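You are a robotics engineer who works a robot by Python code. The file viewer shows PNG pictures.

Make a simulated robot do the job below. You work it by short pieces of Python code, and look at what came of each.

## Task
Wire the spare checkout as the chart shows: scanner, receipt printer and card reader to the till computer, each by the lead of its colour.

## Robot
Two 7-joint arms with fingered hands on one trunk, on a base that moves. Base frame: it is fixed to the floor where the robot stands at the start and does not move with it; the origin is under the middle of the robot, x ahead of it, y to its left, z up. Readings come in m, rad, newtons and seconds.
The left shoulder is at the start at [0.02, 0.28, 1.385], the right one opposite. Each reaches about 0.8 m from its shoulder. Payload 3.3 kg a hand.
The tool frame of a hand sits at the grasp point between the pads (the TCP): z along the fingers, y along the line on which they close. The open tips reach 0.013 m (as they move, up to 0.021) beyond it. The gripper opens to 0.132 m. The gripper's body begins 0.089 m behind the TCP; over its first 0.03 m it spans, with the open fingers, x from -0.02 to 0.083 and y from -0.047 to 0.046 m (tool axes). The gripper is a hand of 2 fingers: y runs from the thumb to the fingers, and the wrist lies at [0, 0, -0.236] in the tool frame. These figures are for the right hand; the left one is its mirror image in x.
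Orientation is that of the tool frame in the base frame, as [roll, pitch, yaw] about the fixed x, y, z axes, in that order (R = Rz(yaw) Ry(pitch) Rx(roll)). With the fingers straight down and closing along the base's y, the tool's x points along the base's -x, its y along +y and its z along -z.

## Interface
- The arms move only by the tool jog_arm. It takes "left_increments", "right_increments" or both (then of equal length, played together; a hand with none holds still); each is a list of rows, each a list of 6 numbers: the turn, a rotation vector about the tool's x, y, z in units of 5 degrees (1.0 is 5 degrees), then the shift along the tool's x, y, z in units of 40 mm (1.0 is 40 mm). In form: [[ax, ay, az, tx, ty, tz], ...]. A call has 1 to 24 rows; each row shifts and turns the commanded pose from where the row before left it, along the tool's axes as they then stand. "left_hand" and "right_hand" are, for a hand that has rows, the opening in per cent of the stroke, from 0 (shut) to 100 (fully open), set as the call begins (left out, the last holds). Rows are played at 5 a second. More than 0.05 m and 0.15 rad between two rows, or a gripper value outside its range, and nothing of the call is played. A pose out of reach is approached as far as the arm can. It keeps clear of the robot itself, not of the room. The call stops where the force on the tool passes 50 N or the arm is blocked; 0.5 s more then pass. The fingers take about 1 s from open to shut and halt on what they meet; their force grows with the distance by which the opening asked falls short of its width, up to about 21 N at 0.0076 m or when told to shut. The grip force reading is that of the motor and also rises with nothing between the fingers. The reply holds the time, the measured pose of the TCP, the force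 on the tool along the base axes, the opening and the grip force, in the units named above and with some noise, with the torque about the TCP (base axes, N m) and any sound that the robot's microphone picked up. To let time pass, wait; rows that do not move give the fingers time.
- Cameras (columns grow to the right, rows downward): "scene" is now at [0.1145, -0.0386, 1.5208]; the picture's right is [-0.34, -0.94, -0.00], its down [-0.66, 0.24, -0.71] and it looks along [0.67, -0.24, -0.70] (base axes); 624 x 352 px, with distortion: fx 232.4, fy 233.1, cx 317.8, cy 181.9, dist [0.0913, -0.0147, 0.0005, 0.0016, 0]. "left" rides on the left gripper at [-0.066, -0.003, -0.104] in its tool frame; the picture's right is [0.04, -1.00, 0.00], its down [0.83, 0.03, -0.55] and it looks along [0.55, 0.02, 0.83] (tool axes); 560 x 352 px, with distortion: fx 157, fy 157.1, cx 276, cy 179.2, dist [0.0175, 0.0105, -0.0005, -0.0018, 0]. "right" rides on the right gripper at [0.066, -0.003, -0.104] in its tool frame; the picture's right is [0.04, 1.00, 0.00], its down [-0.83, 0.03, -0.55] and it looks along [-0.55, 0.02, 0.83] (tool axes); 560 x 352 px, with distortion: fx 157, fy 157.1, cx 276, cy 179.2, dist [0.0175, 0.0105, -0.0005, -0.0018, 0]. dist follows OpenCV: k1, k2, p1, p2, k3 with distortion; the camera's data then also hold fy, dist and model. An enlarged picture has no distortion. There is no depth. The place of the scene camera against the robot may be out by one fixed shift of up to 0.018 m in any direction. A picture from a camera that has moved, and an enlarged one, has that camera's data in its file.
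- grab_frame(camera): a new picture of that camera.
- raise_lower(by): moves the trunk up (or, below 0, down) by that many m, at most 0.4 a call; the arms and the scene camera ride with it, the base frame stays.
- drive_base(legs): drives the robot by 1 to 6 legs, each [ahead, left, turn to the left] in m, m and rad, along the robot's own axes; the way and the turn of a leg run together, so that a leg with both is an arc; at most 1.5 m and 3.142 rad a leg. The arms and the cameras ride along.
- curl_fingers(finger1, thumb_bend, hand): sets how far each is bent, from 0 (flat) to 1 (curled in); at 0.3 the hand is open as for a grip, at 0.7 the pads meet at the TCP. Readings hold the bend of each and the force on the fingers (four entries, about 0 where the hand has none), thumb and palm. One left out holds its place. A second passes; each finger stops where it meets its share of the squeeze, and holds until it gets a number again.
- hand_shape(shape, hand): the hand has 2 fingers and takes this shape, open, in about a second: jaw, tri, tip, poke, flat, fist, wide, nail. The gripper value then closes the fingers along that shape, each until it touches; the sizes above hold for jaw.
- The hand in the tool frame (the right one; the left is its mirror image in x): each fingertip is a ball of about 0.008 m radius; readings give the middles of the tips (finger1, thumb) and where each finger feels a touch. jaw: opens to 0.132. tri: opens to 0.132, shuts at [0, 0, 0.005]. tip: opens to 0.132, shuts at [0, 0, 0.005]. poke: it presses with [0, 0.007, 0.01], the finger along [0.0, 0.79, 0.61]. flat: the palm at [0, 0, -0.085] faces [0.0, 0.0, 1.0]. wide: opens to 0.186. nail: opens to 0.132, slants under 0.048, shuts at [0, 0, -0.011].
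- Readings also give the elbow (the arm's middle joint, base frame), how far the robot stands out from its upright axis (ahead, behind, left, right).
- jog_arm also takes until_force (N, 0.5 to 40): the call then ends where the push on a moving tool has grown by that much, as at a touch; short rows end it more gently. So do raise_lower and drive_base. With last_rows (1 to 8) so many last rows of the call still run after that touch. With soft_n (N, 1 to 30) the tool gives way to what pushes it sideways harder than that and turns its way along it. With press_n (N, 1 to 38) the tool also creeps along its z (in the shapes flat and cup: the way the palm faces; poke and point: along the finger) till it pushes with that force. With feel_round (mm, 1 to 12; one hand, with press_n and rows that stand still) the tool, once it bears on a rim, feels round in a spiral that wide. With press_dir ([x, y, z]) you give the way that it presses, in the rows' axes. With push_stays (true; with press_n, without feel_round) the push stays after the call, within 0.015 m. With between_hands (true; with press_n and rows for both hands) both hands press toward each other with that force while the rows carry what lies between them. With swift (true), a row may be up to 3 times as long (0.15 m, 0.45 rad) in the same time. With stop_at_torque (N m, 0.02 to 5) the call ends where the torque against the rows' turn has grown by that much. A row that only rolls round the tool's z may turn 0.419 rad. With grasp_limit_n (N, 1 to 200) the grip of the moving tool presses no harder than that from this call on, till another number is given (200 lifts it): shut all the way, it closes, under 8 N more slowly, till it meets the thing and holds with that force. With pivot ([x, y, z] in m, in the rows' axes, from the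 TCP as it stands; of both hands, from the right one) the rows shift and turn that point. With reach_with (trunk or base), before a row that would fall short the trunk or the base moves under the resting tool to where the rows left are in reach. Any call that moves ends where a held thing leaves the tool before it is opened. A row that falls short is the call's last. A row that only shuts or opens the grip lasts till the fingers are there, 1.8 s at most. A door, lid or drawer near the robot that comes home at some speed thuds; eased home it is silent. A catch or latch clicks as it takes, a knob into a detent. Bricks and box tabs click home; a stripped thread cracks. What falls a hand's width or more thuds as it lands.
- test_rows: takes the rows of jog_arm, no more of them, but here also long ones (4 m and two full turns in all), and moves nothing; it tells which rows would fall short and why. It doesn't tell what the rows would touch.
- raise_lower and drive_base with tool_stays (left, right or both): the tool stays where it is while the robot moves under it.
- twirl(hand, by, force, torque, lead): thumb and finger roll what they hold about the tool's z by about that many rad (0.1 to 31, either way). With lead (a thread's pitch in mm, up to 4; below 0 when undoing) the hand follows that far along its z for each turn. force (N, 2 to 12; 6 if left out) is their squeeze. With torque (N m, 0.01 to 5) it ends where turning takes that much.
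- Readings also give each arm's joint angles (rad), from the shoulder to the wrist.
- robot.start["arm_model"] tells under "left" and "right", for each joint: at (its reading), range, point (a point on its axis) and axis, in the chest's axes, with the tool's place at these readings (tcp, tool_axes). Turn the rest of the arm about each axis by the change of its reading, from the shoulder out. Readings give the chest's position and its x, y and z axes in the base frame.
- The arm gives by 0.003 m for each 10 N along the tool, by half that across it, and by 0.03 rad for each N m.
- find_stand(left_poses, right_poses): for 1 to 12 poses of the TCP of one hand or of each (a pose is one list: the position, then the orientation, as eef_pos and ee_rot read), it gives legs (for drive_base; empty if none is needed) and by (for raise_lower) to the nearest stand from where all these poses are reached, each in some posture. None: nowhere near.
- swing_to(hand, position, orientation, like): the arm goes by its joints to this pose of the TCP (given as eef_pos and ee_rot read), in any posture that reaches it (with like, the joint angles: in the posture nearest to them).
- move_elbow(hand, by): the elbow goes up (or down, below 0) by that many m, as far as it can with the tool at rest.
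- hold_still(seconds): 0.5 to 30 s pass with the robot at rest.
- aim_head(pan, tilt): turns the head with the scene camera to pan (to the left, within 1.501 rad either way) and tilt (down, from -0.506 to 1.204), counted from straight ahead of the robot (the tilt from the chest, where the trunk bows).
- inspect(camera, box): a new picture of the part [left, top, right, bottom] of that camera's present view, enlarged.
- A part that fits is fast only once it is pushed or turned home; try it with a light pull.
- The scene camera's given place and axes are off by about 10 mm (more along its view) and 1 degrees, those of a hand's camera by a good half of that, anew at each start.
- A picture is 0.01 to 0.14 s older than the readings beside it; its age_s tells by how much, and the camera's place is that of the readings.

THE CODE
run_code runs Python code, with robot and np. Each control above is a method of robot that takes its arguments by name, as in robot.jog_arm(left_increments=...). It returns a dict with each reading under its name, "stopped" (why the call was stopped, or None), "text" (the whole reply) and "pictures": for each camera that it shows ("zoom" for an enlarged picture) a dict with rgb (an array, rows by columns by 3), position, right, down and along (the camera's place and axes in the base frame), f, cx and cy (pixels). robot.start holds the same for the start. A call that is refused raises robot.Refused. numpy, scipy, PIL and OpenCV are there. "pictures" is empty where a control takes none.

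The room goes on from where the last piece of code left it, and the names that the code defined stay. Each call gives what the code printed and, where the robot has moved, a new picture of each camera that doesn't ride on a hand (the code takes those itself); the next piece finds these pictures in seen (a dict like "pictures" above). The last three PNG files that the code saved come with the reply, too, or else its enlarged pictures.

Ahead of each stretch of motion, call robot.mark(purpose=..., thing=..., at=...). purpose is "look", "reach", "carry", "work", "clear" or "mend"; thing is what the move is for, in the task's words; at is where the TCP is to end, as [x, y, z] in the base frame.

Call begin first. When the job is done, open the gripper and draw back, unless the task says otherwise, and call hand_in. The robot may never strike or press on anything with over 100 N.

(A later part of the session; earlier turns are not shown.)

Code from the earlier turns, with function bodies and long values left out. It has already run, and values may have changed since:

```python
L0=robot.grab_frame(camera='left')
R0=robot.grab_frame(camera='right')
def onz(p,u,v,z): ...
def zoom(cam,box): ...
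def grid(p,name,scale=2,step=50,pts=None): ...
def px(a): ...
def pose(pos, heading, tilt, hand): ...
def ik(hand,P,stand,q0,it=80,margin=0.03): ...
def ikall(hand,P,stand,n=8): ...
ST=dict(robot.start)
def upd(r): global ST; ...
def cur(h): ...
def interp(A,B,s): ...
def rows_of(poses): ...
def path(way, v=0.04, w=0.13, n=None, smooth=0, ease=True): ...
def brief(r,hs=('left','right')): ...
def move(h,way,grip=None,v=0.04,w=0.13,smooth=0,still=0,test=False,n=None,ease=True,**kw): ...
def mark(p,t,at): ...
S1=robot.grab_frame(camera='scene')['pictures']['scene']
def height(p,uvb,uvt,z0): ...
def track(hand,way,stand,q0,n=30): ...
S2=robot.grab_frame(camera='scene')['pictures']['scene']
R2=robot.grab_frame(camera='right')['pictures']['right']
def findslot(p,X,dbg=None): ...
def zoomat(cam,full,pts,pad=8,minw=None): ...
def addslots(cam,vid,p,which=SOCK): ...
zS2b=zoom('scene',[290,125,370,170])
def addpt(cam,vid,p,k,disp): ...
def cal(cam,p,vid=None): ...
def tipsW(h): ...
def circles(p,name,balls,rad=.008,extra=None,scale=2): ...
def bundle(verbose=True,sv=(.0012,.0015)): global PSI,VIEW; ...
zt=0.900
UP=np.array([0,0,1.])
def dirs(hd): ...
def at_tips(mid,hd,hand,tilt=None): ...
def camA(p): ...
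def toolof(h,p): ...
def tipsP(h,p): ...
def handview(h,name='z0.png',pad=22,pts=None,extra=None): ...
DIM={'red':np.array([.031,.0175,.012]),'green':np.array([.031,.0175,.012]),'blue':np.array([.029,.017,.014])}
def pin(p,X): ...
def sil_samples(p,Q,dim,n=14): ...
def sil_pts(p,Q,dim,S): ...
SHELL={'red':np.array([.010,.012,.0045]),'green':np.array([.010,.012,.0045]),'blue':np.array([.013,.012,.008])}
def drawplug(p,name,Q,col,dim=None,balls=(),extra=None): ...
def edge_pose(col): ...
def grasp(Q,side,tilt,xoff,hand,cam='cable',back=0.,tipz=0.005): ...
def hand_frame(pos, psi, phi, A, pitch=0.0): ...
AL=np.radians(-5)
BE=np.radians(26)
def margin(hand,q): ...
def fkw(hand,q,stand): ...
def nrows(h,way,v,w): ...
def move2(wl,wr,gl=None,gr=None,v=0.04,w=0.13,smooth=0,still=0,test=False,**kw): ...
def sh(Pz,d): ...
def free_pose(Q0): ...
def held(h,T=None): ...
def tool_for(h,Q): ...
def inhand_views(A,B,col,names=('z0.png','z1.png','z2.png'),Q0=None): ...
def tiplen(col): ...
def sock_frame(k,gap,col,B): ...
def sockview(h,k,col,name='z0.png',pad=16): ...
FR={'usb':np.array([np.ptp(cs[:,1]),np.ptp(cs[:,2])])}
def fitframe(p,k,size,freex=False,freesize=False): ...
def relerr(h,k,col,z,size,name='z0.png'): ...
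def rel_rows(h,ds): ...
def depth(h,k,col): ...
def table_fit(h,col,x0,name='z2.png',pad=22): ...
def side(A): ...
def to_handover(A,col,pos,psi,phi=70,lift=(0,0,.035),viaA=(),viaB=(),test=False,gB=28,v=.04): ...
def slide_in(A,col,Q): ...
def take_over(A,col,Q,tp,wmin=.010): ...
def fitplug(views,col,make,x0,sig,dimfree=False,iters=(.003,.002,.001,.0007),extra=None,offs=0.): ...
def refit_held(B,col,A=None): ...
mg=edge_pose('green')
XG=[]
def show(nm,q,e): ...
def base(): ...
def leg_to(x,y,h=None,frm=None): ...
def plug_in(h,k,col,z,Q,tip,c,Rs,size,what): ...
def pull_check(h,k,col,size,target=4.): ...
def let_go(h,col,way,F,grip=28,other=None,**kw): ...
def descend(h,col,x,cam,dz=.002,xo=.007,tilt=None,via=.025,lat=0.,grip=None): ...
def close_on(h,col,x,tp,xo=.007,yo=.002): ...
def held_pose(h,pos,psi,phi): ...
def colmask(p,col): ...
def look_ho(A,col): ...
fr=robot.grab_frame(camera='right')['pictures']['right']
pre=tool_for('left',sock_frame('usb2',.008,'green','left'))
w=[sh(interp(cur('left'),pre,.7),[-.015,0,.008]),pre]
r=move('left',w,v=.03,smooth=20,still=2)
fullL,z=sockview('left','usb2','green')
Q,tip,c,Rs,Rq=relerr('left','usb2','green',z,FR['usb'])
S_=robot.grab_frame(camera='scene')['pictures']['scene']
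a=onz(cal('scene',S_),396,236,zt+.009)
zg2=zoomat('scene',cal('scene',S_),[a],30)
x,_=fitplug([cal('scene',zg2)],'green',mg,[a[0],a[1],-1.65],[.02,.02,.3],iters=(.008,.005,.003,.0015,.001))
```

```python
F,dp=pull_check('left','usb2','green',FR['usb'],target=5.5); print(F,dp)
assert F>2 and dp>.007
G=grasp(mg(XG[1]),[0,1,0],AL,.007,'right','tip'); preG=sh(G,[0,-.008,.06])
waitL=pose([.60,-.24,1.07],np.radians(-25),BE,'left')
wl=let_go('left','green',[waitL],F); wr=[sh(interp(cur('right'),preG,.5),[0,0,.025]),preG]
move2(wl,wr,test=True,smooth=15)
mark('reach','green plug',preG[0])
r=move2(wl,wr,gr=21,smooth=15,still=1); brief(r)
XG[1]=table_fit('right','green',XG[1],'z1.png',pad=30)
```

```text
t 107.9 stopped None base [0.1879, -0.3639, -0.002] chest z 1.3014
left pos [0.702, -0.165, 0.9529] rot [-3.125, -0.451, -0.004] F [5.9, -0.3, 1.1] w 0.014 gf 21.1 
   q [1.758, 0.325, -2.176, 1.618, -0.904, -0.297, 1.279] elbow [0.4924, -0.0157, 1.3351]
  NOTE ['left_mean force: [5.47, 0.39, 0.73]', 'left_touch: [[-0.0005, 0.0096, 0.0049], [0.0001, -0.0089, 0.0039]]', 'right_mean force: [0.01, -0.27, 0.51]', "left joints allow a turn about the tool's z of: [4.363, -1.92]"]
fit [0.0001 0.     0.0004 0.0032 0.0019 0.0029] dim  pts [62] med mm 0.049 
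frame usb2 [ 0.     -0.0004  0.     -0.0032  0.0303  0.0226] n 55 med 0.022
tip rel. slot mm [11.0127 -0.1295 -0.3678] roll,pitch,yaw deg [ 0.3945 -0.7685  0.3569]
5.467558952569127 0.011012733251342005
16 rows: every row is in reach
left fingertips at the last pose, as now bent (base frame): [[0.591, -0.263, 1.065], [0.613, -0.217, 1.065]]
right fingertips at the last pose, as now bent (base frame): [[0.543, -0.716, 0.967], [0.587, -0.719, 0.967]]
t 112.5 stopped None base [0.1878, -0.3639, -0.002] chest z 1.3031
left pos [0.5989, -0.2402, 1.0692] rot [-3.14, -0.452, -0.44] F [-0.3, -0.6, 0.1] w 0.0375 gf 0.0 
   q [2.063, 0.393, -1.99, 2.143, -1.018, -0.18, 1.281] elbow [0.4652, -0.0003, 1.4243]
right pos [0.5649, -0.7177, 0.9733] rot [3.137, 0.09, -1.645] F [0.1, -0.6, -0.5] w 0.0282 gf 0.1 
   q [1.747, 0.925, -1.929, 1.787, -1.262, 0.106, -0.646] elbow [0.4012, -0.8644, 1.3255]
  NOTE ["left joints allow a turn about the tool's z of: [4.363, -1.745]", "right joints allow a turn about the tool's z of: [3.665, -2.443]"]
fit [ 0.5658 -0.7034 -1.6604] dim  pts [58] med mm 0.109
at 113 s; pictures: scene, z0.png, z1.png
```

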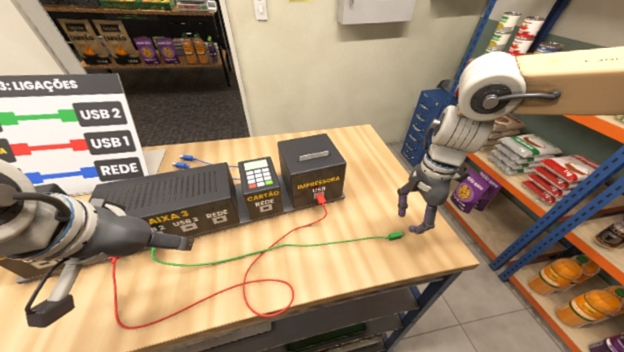

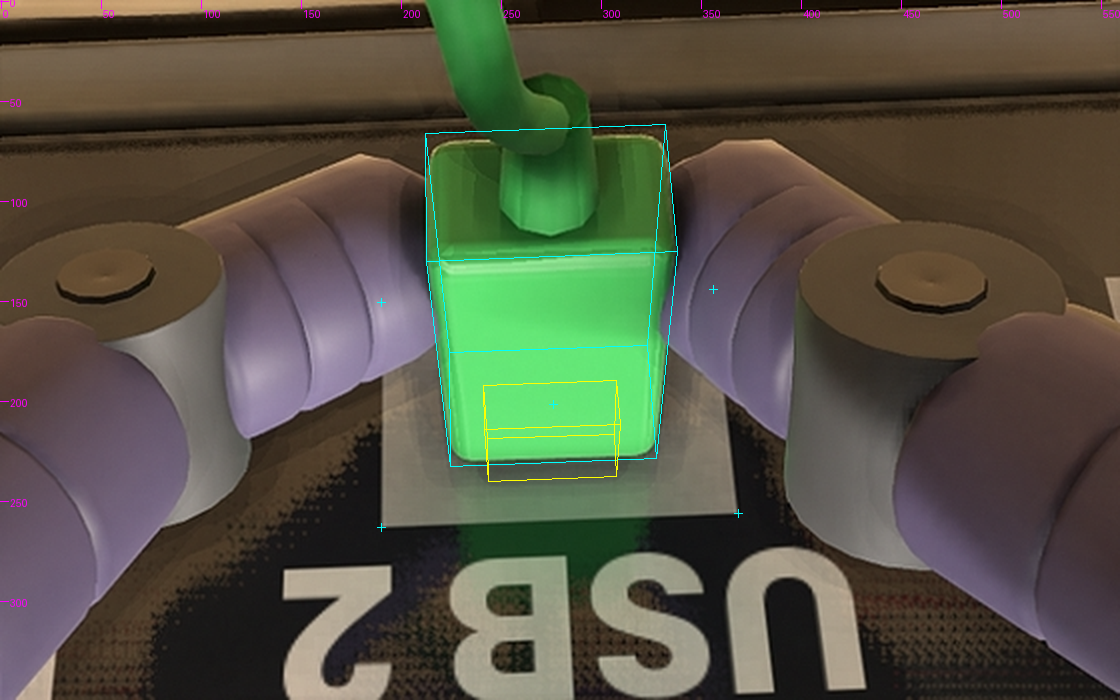

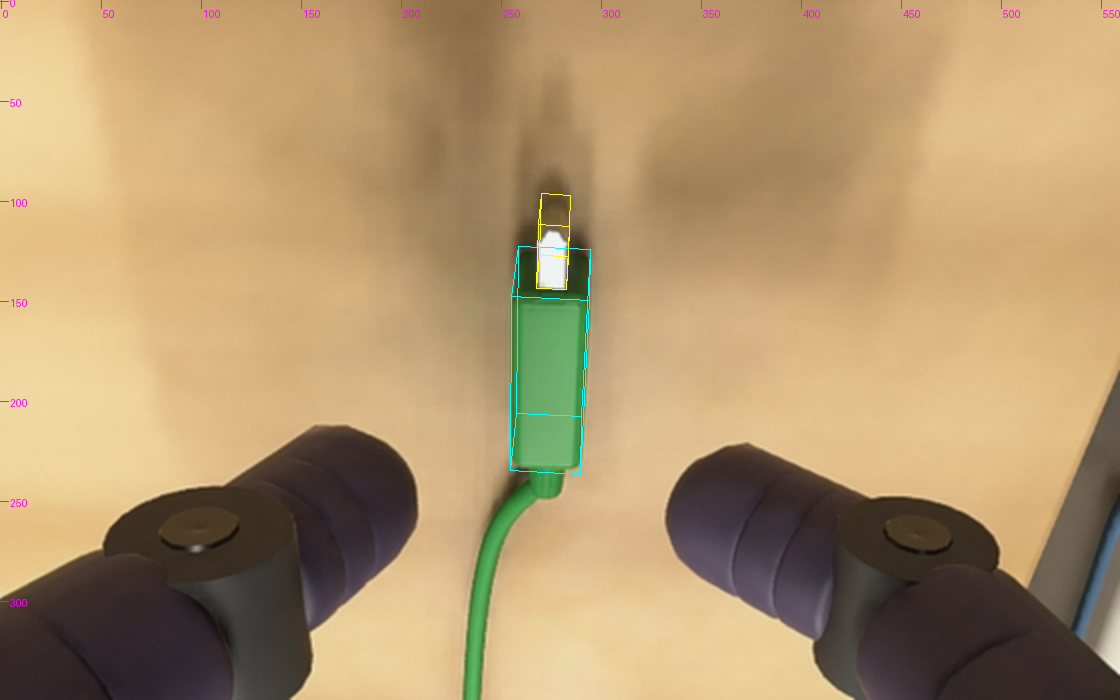

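```python
XG[1],tp=descend('right','green',XG[1],'tip')
assert abs(tp[2])<.005 and abs(tp[0]-.007)<.005 and abs(tp[1]-.002)<.004
XG[1]=close_on('right','green',XG[1],tp)
assert ST['right_gripper_force']>12 and ST['right_width']>.005
to_handover('right','green',[.61,-.35,1.02],-30,lift=(0,.012,.035),test=True)
to_handover('right','green',[.61,-.35,1.02],-30,lift=(0,.012,.035))
Q,tp=look_ho('right','green')
```

```text
t 113.9 stopped None base [0.1878, -0.3639, -0.002] chest z 1.3065
right pos [0.5647, -0.7111, 0.9159] rot [-3.136, 0.085, -1.661] F [-0.6, 0.6, 0.5] w 0.0282 gf 0.0 
   q [1.597, 0.876, -1.976, 1.714, -1.11, 0.003, -0.66] elbow [0.4135, -0.8525, 1.2993]
  NOTE ["right joints allow a turn about the tool's z of: [3.665, -2.443]"]
[ 0.5652 -0.7108  0.916 ]
fit [ 0.5673 -0.7042 -1.6556] dim  pts [58] med mm 0.073 
tips in plug frame [array([0.0064, 0.0019, 0.0241]), array([ 0.0069,  0.0018, -0.021 ])]
t 115.7 stopped None base [0.1878, -0.3639, -0.002] chest z 1.3065
right pos [0.5648, -0.7111, 0.916] rot [-3.135, 0.087, -1.661] F [0.4, 0.8, -0.4] w 0.0077 gf 14.1 
   q [1.597, 0.876, -1.976, 1.714, -1.11, 0.003, -0.66] elbow [0.4135, -0.8525, 1.2993]
  NOTE ['left_mean force: [0.17, -0.01, -0.09]', 'right_mean force: [0.08, -0.02, 0.11]', 'right_touch: [[0.0003, 0.0074, 0.0057], [0.0009, -0.0043, 0.0044]]', "right joints allow a turn about the tool's z of: [3.665, -2.443]"]
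[13.1, 0.0, 0.1, 0.1, 13.2, 0.0] [[-0.0004, 0.0129, 0.0051], [0.0004, -0.0108, 0.0046]]
fit [ 0.566  -0.703  -1.6693] dim  pts [45] med mm 0.124 
(array([-0.0075,  0.0004,  0.008 ]), array([[ 0.9962, -0.0871, -0.0087],
       [ 0.008 , -0.0076,  0.9999],
       [-0.0871, -0.9962, -0.0069]])) [array([0.0074, 0.0022, 0.0124]), array([ 0.0081,  0.0028, -0.0113])]
15 rows: every row is in reach
left fingertips at the last pose, as now bent (base frame): [[0.582, -0.343, 1.071], [0.607, -0.3, 1.053]]
right fingertips at the last pose, as now bent (base frame): [[0.615, -0.359, 1.007], [0.618, -0.353, 1.029]]
t 119.3 stopped None base [0.1878, -0.3639, -0.002] chest z 1.3065
left pos [0.5926, -0.3194, 1.0664] rot [2.758, -0.43, -0.356] F [-0.7, 0.0, 0.1] w 0.0375 gf 0.0 
   q [1.881, 0.452, -1.908, 1.993, -0.757, -0.07, 1.112] elbow [0.4758, 0.0147, 1.378]
right pos [0.6152, -0.3578, 1.0213] rot [-1.91, 0.021, -0.437] F [0.1, 0.3, 0.7] w 0.0077 gf 13.9 
   q [1.166, 0.639, -1.808, 1.855, 0.089, -0.164, -1.972] elbow [0.4331, -0.7976, 1.2005]
  NOTE ['right_touch: [[-0.0001, 0.0077, 0.0052], [-0.0002, -0.0035, 0.0038]]', "left joints allow a turn about the tool's z of: [4.189, -1.92]", "right joints allow a turn about the tool's z of: [5.76, -1.222]"]
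[ 0.6137 -0.3599  1.0229] [ 0.5924 -0.3203  1.0665]
fit [0.002  0.0009 0.0001 0.0022 0.     0.0178] dim  pts [57] med mm 0.1 
B tips in plug frame [array([-0.0282,  0.0268, -0.0458]), array([-0.029 , -0.0269, -0.0456])] by readings only [-0.029   0.0015 -0.0449]
at 119 s; pictures: scene, z0.png, z1.png
```

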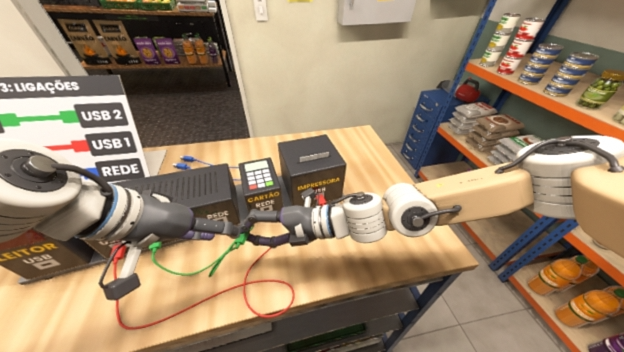

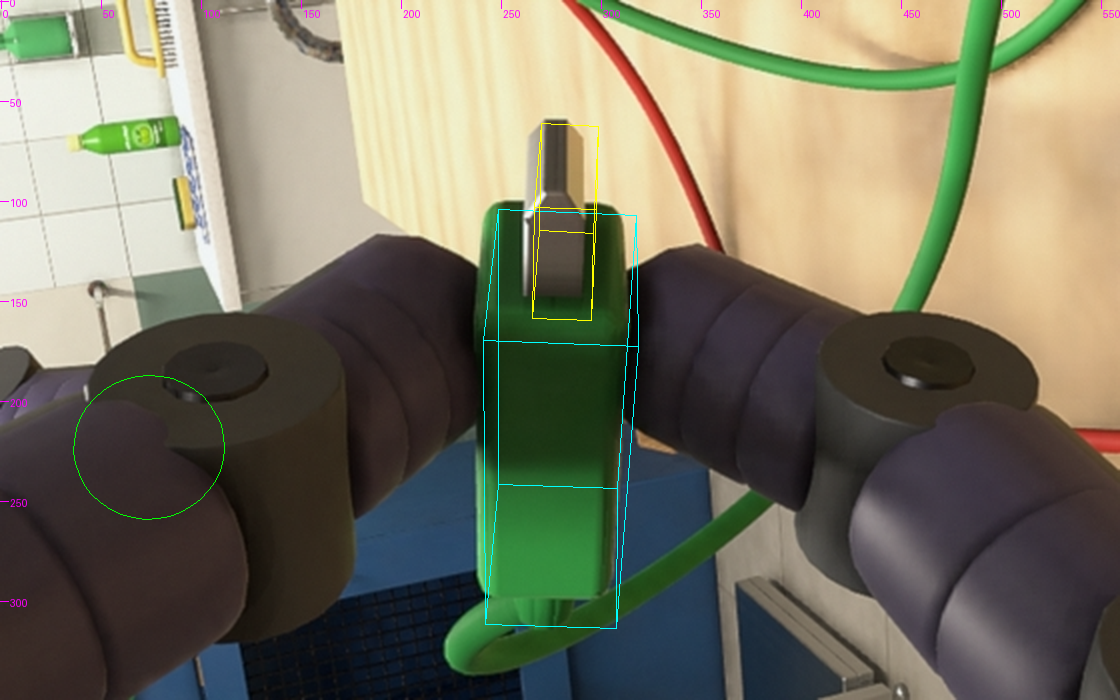

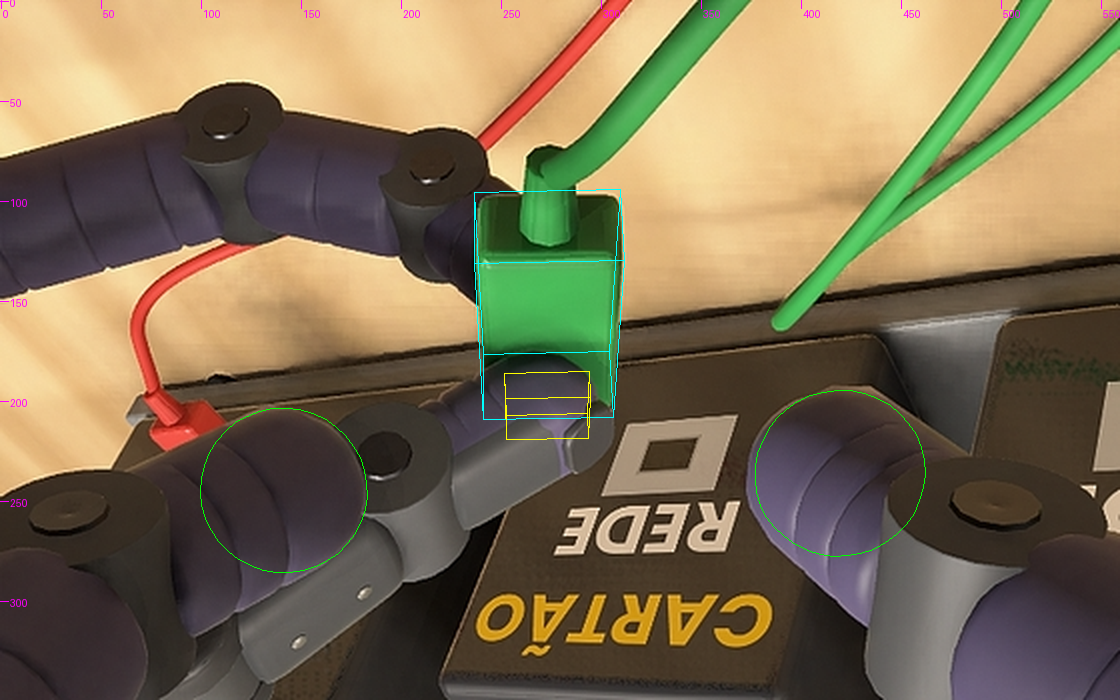

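```python
Q,tp=slide_in('right','green',Q)
assert abs(tp[0]+.006)<.004 and abs(tp[1])<.004 and abs(tp[2])<.003
take_over('right','green',Q,tp)
```

```text
t 120.9 stopped None base [0.1878, -0.3639, -0.002] chest z 1.3064
left pos [0.6038, -0.3442, 1.0232] rot [2.757, -0.426, -0.374] F [-0.5, 0.3, 0.0] w 0.0375 gf 0.0 
   q [1.758, 0.354, -1.936, 1.847, -0.7, -0.108, 1.016] elbow [0.4928, -0.0063, 1.3459]
  NOTE ['right_touch: [[0.0003, 0.0077, 0.005], [-0.0003, -0.0036, 0.0045]]', "left joints allow a turn about the tool's z of: [4.189, -2.094]"]
[ 0.6046 -0.344   1.0231]
fit [0.0018 0.0008 0.0002 0.0009 0.     0.02  ] dim  pts [52] med mm 0.161 
B tips in plug frame [array([-0.0049,  0.0256,  0.0002]), array([-0.0049, -0.0281,  0.0004])] by readings only [-0.0051  0.0004  0.0011]
t 122.6 stopped None base [0.1878, -0.3639, -0.002] chest z 1.3064
left pos [0.604, -0.3445, 1.0231] rot [2.757, -0.426, -0.374] F [0.5, -0.3, 0.6] w 0.0144 gf 20.4 
   q [1.758, 0.353, -1.936, 1.847, -0.7, -0.108, 1.016] elbow [0.4928, -0.0063, 1.3459]
  NOTE ['left_mean force: [0.06, 0.11, 0.0]', 'left_touch: [[0.0004, 0.0104, 0.0055], [0.0, -0.0086, 0.0042]]', 'right_mean force: [-0.2, 0.03, 0.22]', 'right_touch: [[0.0003, 0.0087, 0.0057], [-0.0001, -0.0036, 0.0041]]', "left joints allow a turn about the tool's z of: [4.189, -2.094]"]
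[18.7, 0.1, 0.0, 0.0, 18.8, 0.0] [[-0.0001, 0.014, 0.0055], [0.0001, -0.0135, 0.0045]]
t 125.0 stopped None base [0.1878, -0.3639, -0.002] chest z 1.3046
left pos [0.6065, -0.3456, 1.0221] rot [2.757, -0.426, -0.374] F [0.1, 0.4, -0.5] w 0.0146 gf 21.5 
   q [1.761, 0.354, -1.934, 1.847, -0.703, -0.105, 1.018] elbow [0.4905, -0.0092, 1.3462]
right pos [0.5973, -0.4264, 1.0471] rot [-1.91, 0.022, -0.439] F [0.3, -0.4, -1.0] w 0.0289 gf 0.1 
   q [1.237, 0.894, -1.843, 2.033, 0.068, -0.082, -1.97] elbow [0.396, -0.858, 1.2333]
  NOTE ['left_touch: [[0.0001, 0.0095, 0.0036], [0.0001, -0.0078, 0.0044]]', "right joints allow a turn about the tool's z of: [5.061, -1.047]"]
fit [ 0.0014  0.0001  0.0003  0.0238  0.0039 -0.0102] dim  pts [65, 49] med mm 0.077 [ 0.0024 -0.0006 -0.0015]
(array([0.0056, 0.0005, 0.0076]), array([[ 0.9011, -0.0012, -0.4336],
       [-0.0101,  0.9997, -0.0238],
       [ 0.4335,  0.0258,  0.9008]])) tips [array([-0.0062,  0.0134,  0.0003]), array([-0.0062, -0.0141, -0.    ])]
at 125 s; pictures: scene, z0.png, z1.png
```

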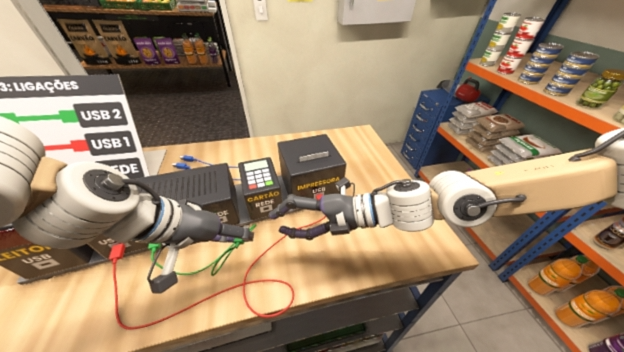

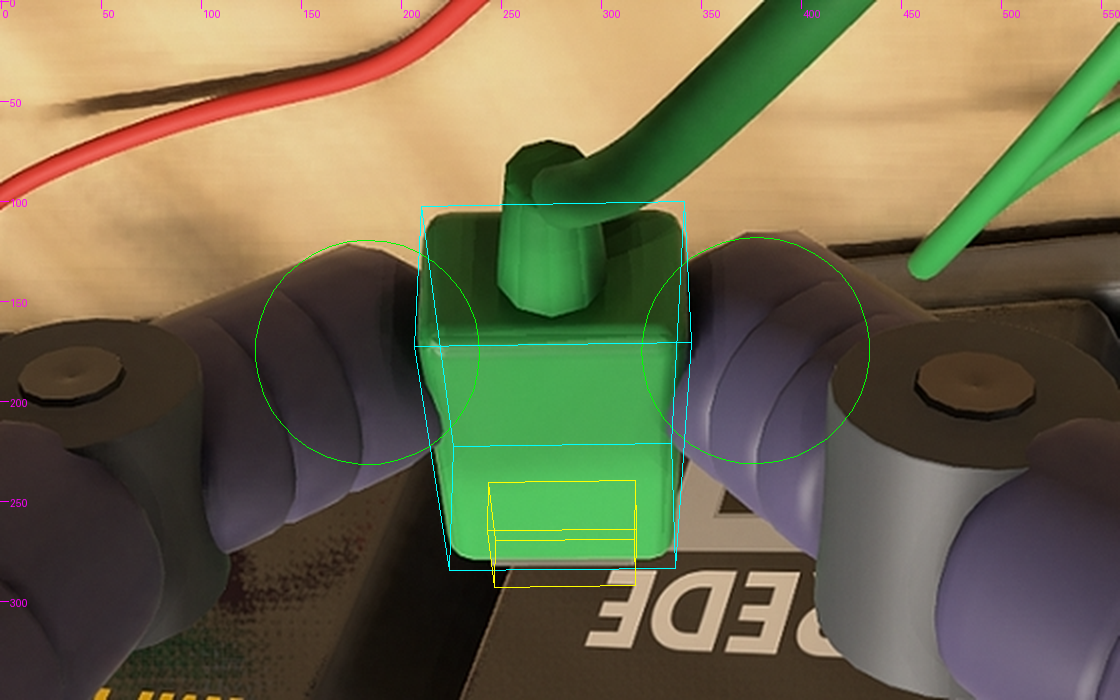

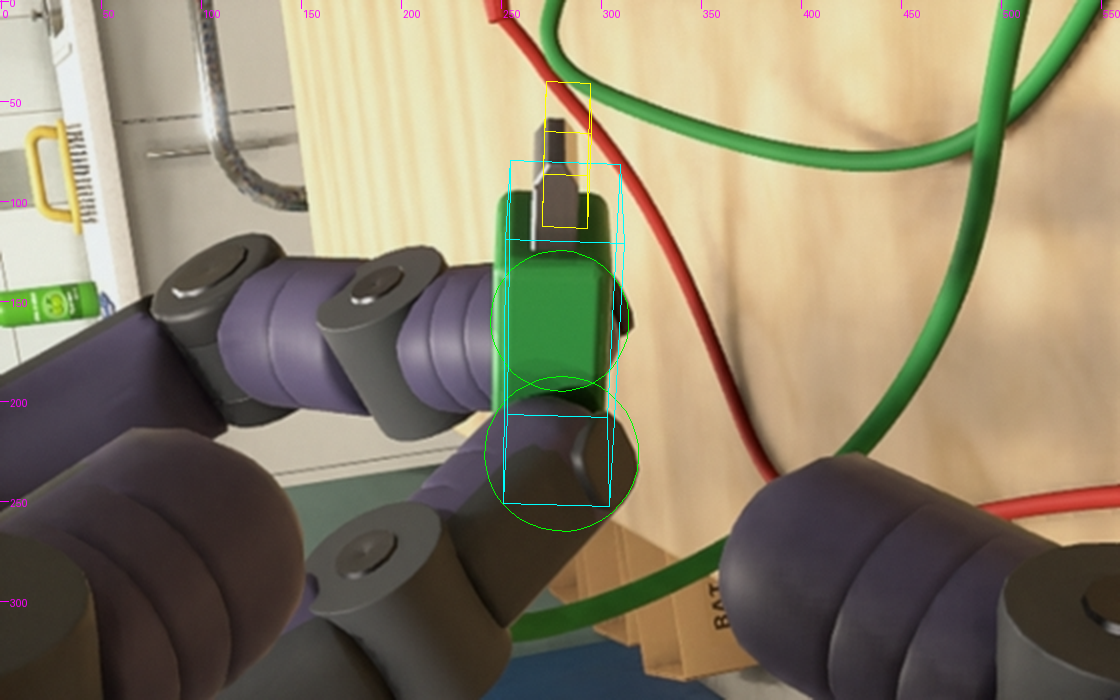

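```python
pre=tool_for('left',sock_frame('scan',.008,'green','left'))
w=[(np.array([.625,-.10,1.025]),interp(cur('left'),pre,.7)[1]),sh(pre,[-.025,-.008,.018]),pre]
move('left',w,test=True,smooth=15)
mark('carry','green plug to the scanner',pre[0])
r=move('left',w,v=.035,smooth=15,still=2); brief(r,['left']); print(pre[0])
fullL,z=sockview('left','scan','green'); Q,tip,c,Rs,Rq=relerr('left','scan','green',z,FR['usb'])
fitframe(cal('left',z),'scan',FR['usb'],freesize=True)
```

```text
12 rows: every row is in reach
left fingertips at the last pose, as now bent (base frame): [[0.686, 0.004, 0.95], [0.687, 0.032, 0.95]]
t 128.7 stopped None base [0.1878, -0.3639, -0.002] chest z 1.3056
left pos [0.684, 0.0183, 0.9547] rot [3.112, -0.447, -0.003] F [0.1, 0.9, 0.9] w 0.0146 gf 21.0 
   q [1.745, 0.932, -2.164, 1.686, -0.749, -0.229, 0.698] elbow [0.405, 0.1359, 1.3226]
  NOTE ['left_mean force: [0.26, 0.22, -0.29]', 'left_touch: [[0.0001, 0.0109, 0.0036], [-0.0002, -0.0087, 0.004]]', 'right_mean force: [0.07, -0.16, 0.07]', "left joints allow a turn about the tool's z of: [3.84, -2.443]"]
[0.6852 0.017  0.9535]
fit [ 0.0007  0.0001  0.0006  0.0045  0.0033 -0.0014] dim  pts [69] med mm 0.06 
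frame scan [ 0.     -0.0004  0.0005 -0.0024  0.03    0.0226] n 81 med 0.042
tip rel. slot mm [-8.6458  0.8545  0.2468] roll,pitch,yaw deg [ 0.3264 -0.2182 -0.008 ]
frame scan [ 0.     -0.0004  0.0007 -0.0025  0.03    0.0222] n 81 med 0.029
at 129 s; pictures: scene, z0.png
```

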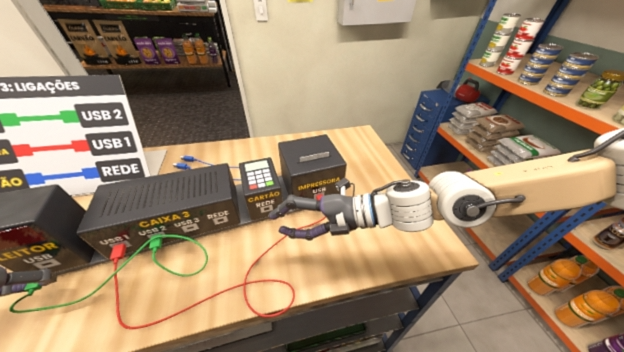

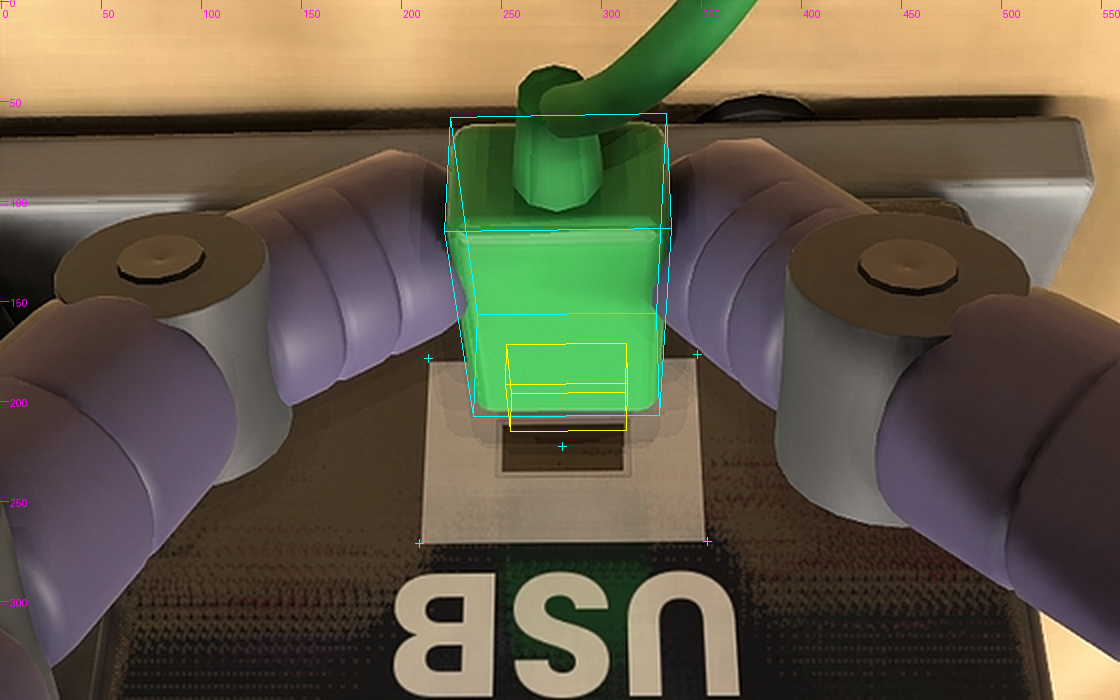

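```python
v=c-cal('left',z)['position']; c2=c+v/v[0]*.002
ok=plug_in('left','scan','green',z,Q,tip,c2,Rs,FR['usb'],'green plug into the scanner')
fullL,z=sockview('left','scan','green'); Q,tip,c,Rs,Rq=relerr('left','scan','green',z,FR['usb'])
```

```text
t 131.2 stopped stopped in row 10 (left hand): the force on the tool changed by as much as was asked; the commanded pose now lies on the row's line, as far along as the tool got base [0.1878, -0.3639, -0.002] chest z 1.3056
left pos [0.6991, 0.0174, 0.9528] rot [3.114, -0.447, -0.003] F [-1.6, 0.0, 0.2] w 0.0148 gf 21.2 
   q [1.723, 0.888, -2.15, 1.607, -0.74, -0.195, 0.682] elbow [0.4134, 0.1241, 1.3211]
  NOTE ['left_touch: [[-0.0006, 0.0099, 0.0039], [-0.0001, -0.0084, 0.0035]]', "left joints allow a turn about the tool's z of: [3.84, -2.443]", "stopped in row 10 (left hand): the force on the tool changed by as much as was asked; the commanded pose now lies on the row's line, as far along as the tool got"]
depth mm 4.45900621922866
t 134.0 stopped stopped in row 10 (left hand): the force on the tool changed by as much as was asked; the commanded pose now lies on the row's line, as far along as the tool got base [0.1879, -0.3639, -0.002] chest z 1.3068
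left pos [0.7036, 0.0166, 0.9533] rot [3.112, -0.439, -0.005] F [-6.4, 0.5, 1.4] w 0.0154 gf 21.4 
   q [1.716, 0.864, -2.138, 1.562, -0.752, -0.166, 0.674] elbow [0.4169, 0.1186, 1.3186]
  NOTE ['left_touch: [[0.0004, 0.0095, 0.0039], [0.0001, -0.0082, 0.0048]]', "left joints allow a turn about the tool's z of: [3.84, -2.618]", 'heard: snap', "stopped in row 10 (left hand): the force on the tool changed by as much as was asked; the commanded pose now lies on the row's line, as far along as the tool got"]
depth mm 8.963729946942673
fit [-0.0005 -0.0004 -0.0001 -0.0011 -0.0002 -0.0024] dim  pts [55] med mm 0.066 
frame scan [ 0.     -0.0008  0.0001  0.0004  0.0304  0.0226] n 54 med 0.052
tip rel. slot mm [11.7574  0.0184 -1.7086] roll,pitch,yaw deg [ 0.0665  0.3567 -0.0157]
at 134 s; pictures: scene, z0.png
```

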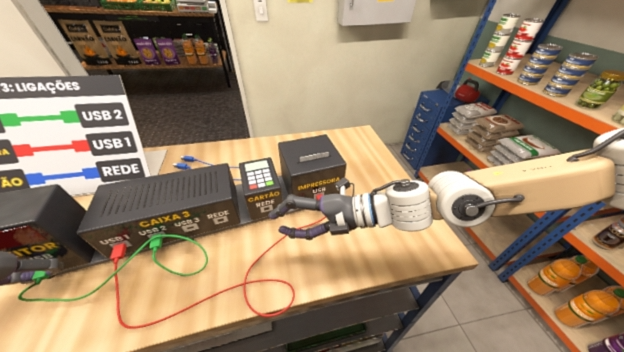

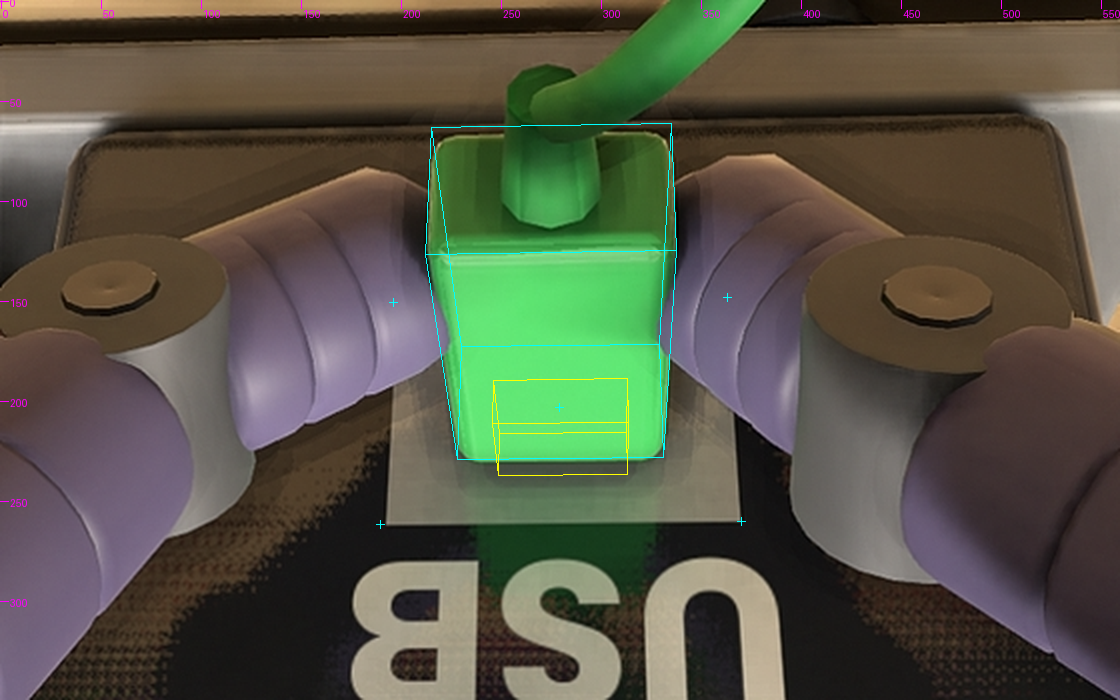

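```python
F,dp=pull_check('left','scan','green',FR['usb'],target=5.); print(F,dp)
S6=robot.grab_frame(camera='scene')['pictures']['scene']
zb6=zoomat('scene',cal('scene',S6),[[1.07,-.2,zt],[1.03,-.18,zt]],25); mb=edge_pose('blue'); XB=[]
vs=[cal('scene',zb6),cal('scene',zS2b,'s2')]
for x0 in ([1.064,-.207,np.radians(60)],[1.028,-.186,np.radians(60)]):
    x,dm=fitplug(vs,'blue',mb,x0,[.02,.02,.3],iters=(.008,.005,.003,.0015,.001),offs=.002); x,dm=fitplug(vs,'blue',mb,x,[.02,.02,.3],dimfree=True,offs=.002); XB.append(x)
drawplug(vs[0],'z1.png',mb(XB[0]),'blue',dm,extra=[mb(XB[1])[0]+UP*.008])
grid(zoom('scene',[160,125,330,215]),'z2.png')
```

```text
t 135.3 stopped None base [0.1878, -0.3639, -0.002] chest z 1.3065
left pos [0.7035, 0.0162, 0.9539] rot [3.115, -0.452, -0.006] F [4.7, 1.3, 0.1] w 0.0143 gf 20.9 
   q [1.717, 0.883, -2.136, 1.599, -0.747, -0.199, 0.679] elbow [0.4139, 0.1248, 1.3213]
  NOTE ['left_mean force: [4.98, 1.2, 0.71]', 'left_touch: [[0.0006, 0.0093, 0.0049], [0.0005, -0.0089, 0.0039]]', 'right_mean force: [-0.29, -0.08, 0.0]', "left joints allow a turn about the tool's z of: [3.84, -2.443]"]
fit [ 0.0003 -0.0006  0.0001 -0.0026 -0.002  -0.0049] dim  pts [56] med mm 0.05 
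frame scan [ 0.     -0.0002 -0.0001 -0.0006  0.0304  0.0226] n 55 med 0.066
tip rel. slot mm [10.9096 -0.2158 -0.5487] roll,pitch,yaw deg [ 0.2934 -0.4985  0.2215]
4.972702835778805 0.010909592842294953
fit [ 1.0626 -0.2059  1.0355] dim  pts [55, 59] med mm 0.104 [ 0.     -0.002   0.0006]
fit [ 1.0638 -0.2057  1.0646] dim [0.0294 0.0155 0.0131] pts [78, 75] med mm 0.045 [ 0.0008 -0.0015 -0.0001]
fit [ 1.0276 -0.1867  1.0269] dim  pts [64, 69] med mm 0.123 [-0.0015 -0.0012  0.0002]
fit [ 1.0286 -0.1864  1.0699] dim [0.0292 0.0156 0.0131] pts [77, 76] med mm 0.058 [ 0.0017 -0.0018 -0.0007]
at 135 s; pictures: scene, z0.png, z1.png, z2.png
```

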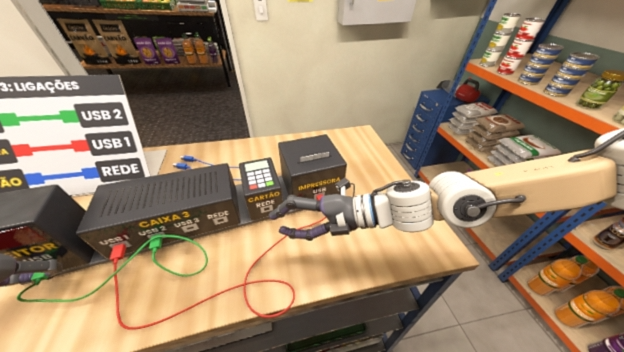

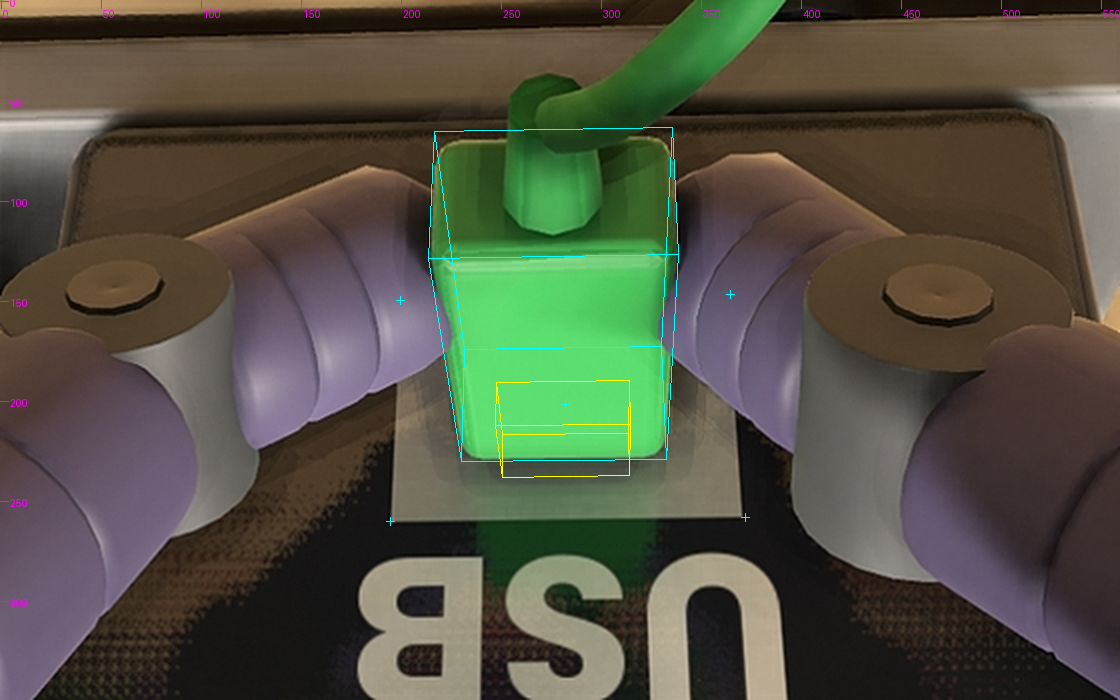

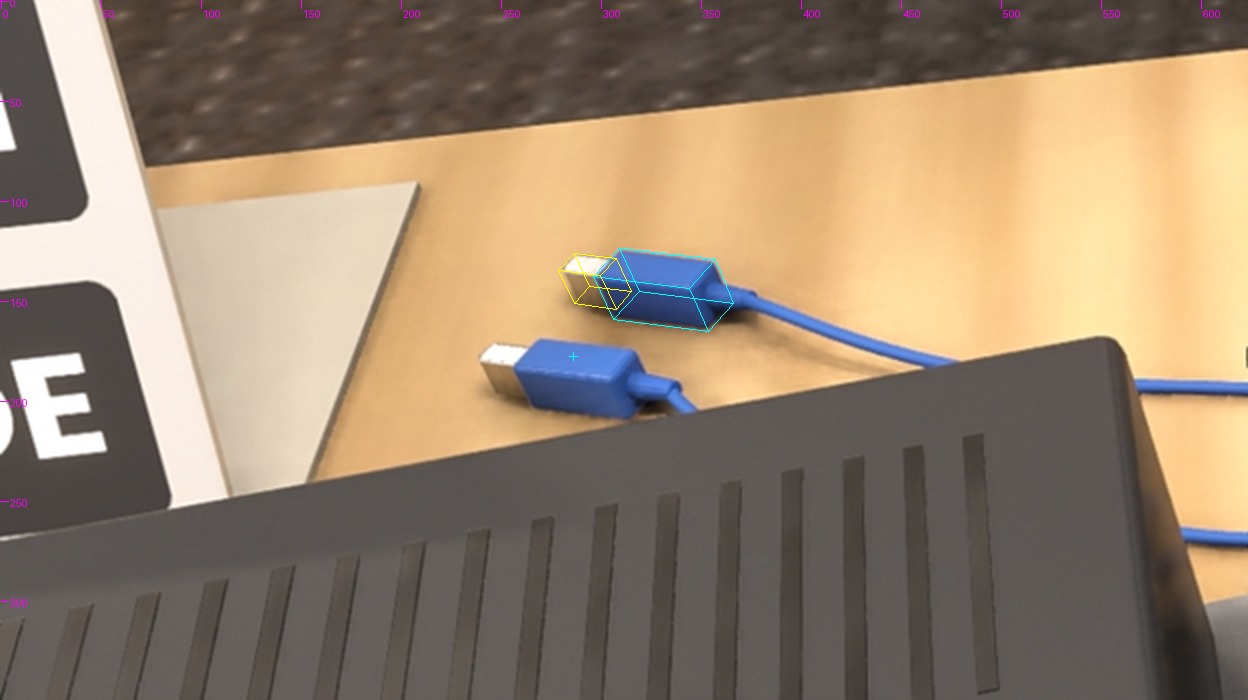

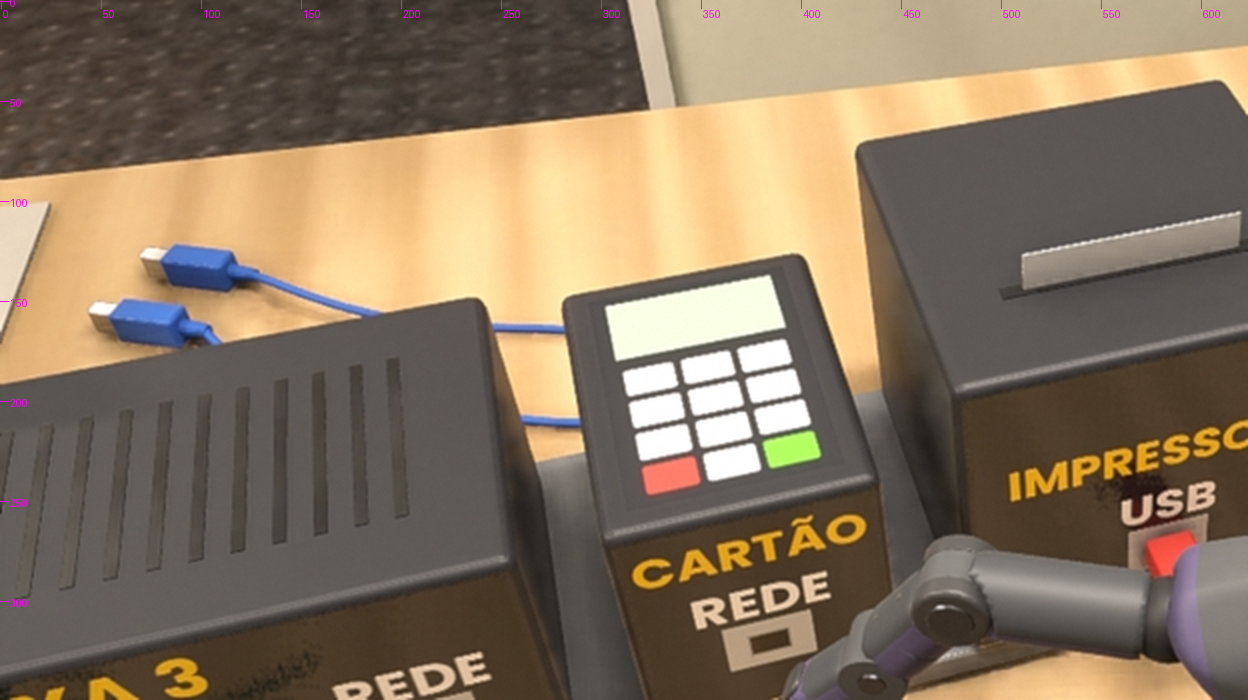

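```python
DIM['blue']=np.array([.0293,.0156,.0131]); SHELL['blue']=np.array([.013,.0117,.008])
S1c=cal('scene',S1,'s0'); S2c=cal('scene',S2,'s2'); R0c=cal('right',R0['pictures']['right'],'r0'); R2c=cal('right',R2,'r2'); L0c=cal('left',L0['pictures']['left']); S6c=cal('scene',S6)
e1=onz(S2c,115,351,zt); e2=onz(S6c,477,265,zt); print('edge',e1,e2); tdir=(e1-e2)/np.linalg.norm(e1-e2); tn=np.array([tdir[1],-tdir[0],0]); print(tn,np.arctan2(tn[1],tn[0]),'u top',e1@tn)
for nm,X in dict(rl1=onz(S1c,417,296,0),rl2=onz(S2c,466,330,0),rl3=onz(R0c,*px((392,222)),0),rl4=onz(R2c,*px((340,150)),0),rl5=onz(L0c,*px((812,108)),0),ll0=onz(R0c,*px((712,272)),0),ll2=onz(R2c,*px((722,217)),0),ll3=onz(L0c,*px((380,66)),0)).items(): print(nm,X,X@tn)
for hgt in(.1,.15,.2,.25):
    print(hgt,'front L',onz(L0c,*px((550,205)),hgt)[0],'R',onz(R0c,*px((620,174)),hgt)[0],'wheel',onz(L0c,*px((550,197)),hgt)[0],'| side L',onz(L0c,*px((479,240)),hgt)[1],onz(L0c,*px((625,240)),hgt)[1],'R',onz(R0c,*px((544,120)),hgt)[1],onz(R0c,*px((540,70)),hgt)[1])
print('rear shelf',[onz(L0c,*px(a),0)@tn for a in((300,368),(700,380))])
def side_stand(hand,ys,u,zc):
    th=np.arctan2(tn[1],tn[0])+(np.pi/2 if hand=='right' else -np.pi/2); sh_=tn*(u+.28); sh_=sh_+tdir*(ys-sh_[1])/tdir[1]
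    b=sh_-tn*.28-np.array([np.cos(th),np.sin(th),0])*.022; return (b[0],b[1],th,zc)
for hand in('left','right'):
  for ys in(-.15,-.25):
    for zc in(1.25,1.32):
      for tl in(-5,10):
        st=side_stand(hand,ys,.245,zc)
        for cam in('cable',):
            o=ikall(hand,grasp(mb(XB[1]),[0,1,0],np.radians(tl),.005,hand,cam),st,5); print(hand,ys,zc,tl,np.round(st,3),round(o[0][0],3),o[0][1].round(2))
```

```text
edge [0.5798 0.3343 0.9   ] [ 0.4485 -0.8432  0.9   ]
[ 0.9938 -0.1109  0.    ] -0.11108538552260593 u top 0.5391848233108211
rl1 [ 0.4652 -0.8192  0.    ] 0.5531131142635988
rl2 [ 0.4667 -0.8311  0.    ] 0.5559328387795837
rl3 [ 0.4629 -0.8457  0.    ] 0.5538370484038837
rl4 [ 0.4657 -0.8389  0.    ] 0.555810221106446
rl5 [ 0.4804 -0.8323  0.    ] 0.5696690265337367
ll0 [0.61   0.4991 0.    ] 0.5509347834358586
ll2 [0.6115 0.5072 0.    ] 0.5515282629965761
ll3 [0.6293 0.5025 0.    ] 0.5697480491239013
0.1 front L 0.2589283740378161 R 0.2539234773791581 wheel 0.2832090609712504 | side L 0.2701865362638959 -0.2616133109117291 R -0.2500934381452877 -0.264305325118817
0.15 front L 0.2654286224421091 R 0.2513603078982391 wheel 0.28869622605302847 | side L 0.25835993619728165 -0.2512511830578099 R -0.24943125963892165 -0.2630784853508828
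0.2 front L 0.27192887084640205 R 0.24879713841732015 wheel 0.2941833911348065 | side L 0.24653333613066725 -0.24088905520389067 R -0.24876908113255558 -0.26185164558294854
0.25 front L 0.2784291192506951 R 0.24623396893640118 wheel 0.29967055621658456 | side L 0.2347067360640529 -0.23052692734997143 R -0.24810690262618953 -0.26062480581501435
rear shelf [np.float64(-0.5925066410906139), np.float64(-0.5112132642562005)]
left -0.15 1.25 -5 [ 0.236 -0.097 -1.682  1.25 ] 0.0 [-1.12  1.52 -0.03  0.3  -0.89  1.13  1.87]
left -0.15 1.25 10 [ 0.236 -0.097 -1.682  1.25 ] 0.0 [-0.09  0.88  1.54  1.03 -0.22 -1.85 -0.16]
left -0.15 1.32 -5 [ 0.236 -0.097 -1.682  1.32 ] 0.0 [-0.91  1.44 -0.5   0.49 -0.17  1.04  2.5 ]
left -0.15 1.32 10 [ 0.236 -0.097 -1.682  1.32 ] 0.0 [ 1.31  1.58 -2.54  0.7  -0.67  0.67  2.26]
left -0.25 1.25 -5 [ 0.225 -0.197 -1.682  1.25 ] 0.008 [ 1.19  1.88 -2.54  0.62 -0.37  1.08  2.17]
left -0.25 1.25 10 [ 0.225 -0.197 -1.682  1.25 ] 0.0 [ 0.8   1.87 -2.08  0.87 -0.62  0.72  2.12]
left -0.25 1.32 -5 [ 0.225 -0.197 -1.682  1.32 ] 0.009 [-0.91  1.23 -0.56  0.2  -0.    1.2   2.46]
left -0.25 1.32 10 [ 0.225 -0.197 -1.682  1.32 ] 0.0 [-0.75  1.45 -1.51  0.53  0.72  0.71 -2.97]
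right -0.15 1.25 -5 [ 0.231 -0.141  1.46   1.25 ] 0.0 [ 1.16  1.39 -2.51  0.23 -0.89  1.18 -0.3 ]
right -0.15 1.25 10 [ 0.231 -0.141  1.46   1.25 ] 0.0 [ 0.51  1.88 -1.77  1.02 -0.22  0.76  0.16]
right -0.15 1.32 -5 [ 0.231 -0.141  1.46   1.32 ] 0.0 [ 0.65  1.37 -2.13  0.33 -0.39  1.1   0.15]
right -0.15 1.32 10 [ 0.231 -0.141  1.46   1.32 ] 0.0 [-0.88  1.4   0.17  0.5  -0.9   0.64 -0.53]
right -0.25 1.25 -5 [ 0.22  -0.241  1.46   1.25 ] 0.008 [-1.12  1.89 -0.48  0.67 -0.03  1.07  0.64]
right -0.25 1.25 10 [ 0.22  -0.241  1.46   1.25 ] 0.0 [-0.05  1.75 -0.92  0.87 -0.6   0.72  0.05]
right -0.25 1.32 -5 [ 0.22  -0.241  1.46   1.32 ] 0.009 [ 0.87  1.21 -2.54  0.17 -0.01  1.21  0.67]
right -0.25 1.32 10 [ 0.22  -0.241  1.46   1.32 ] 0.0 [ 1.13  1.5  -2.17  0.66 -0.5   0.73  0.05]
at 135 s; pictures: none, as the robot has not moved
```

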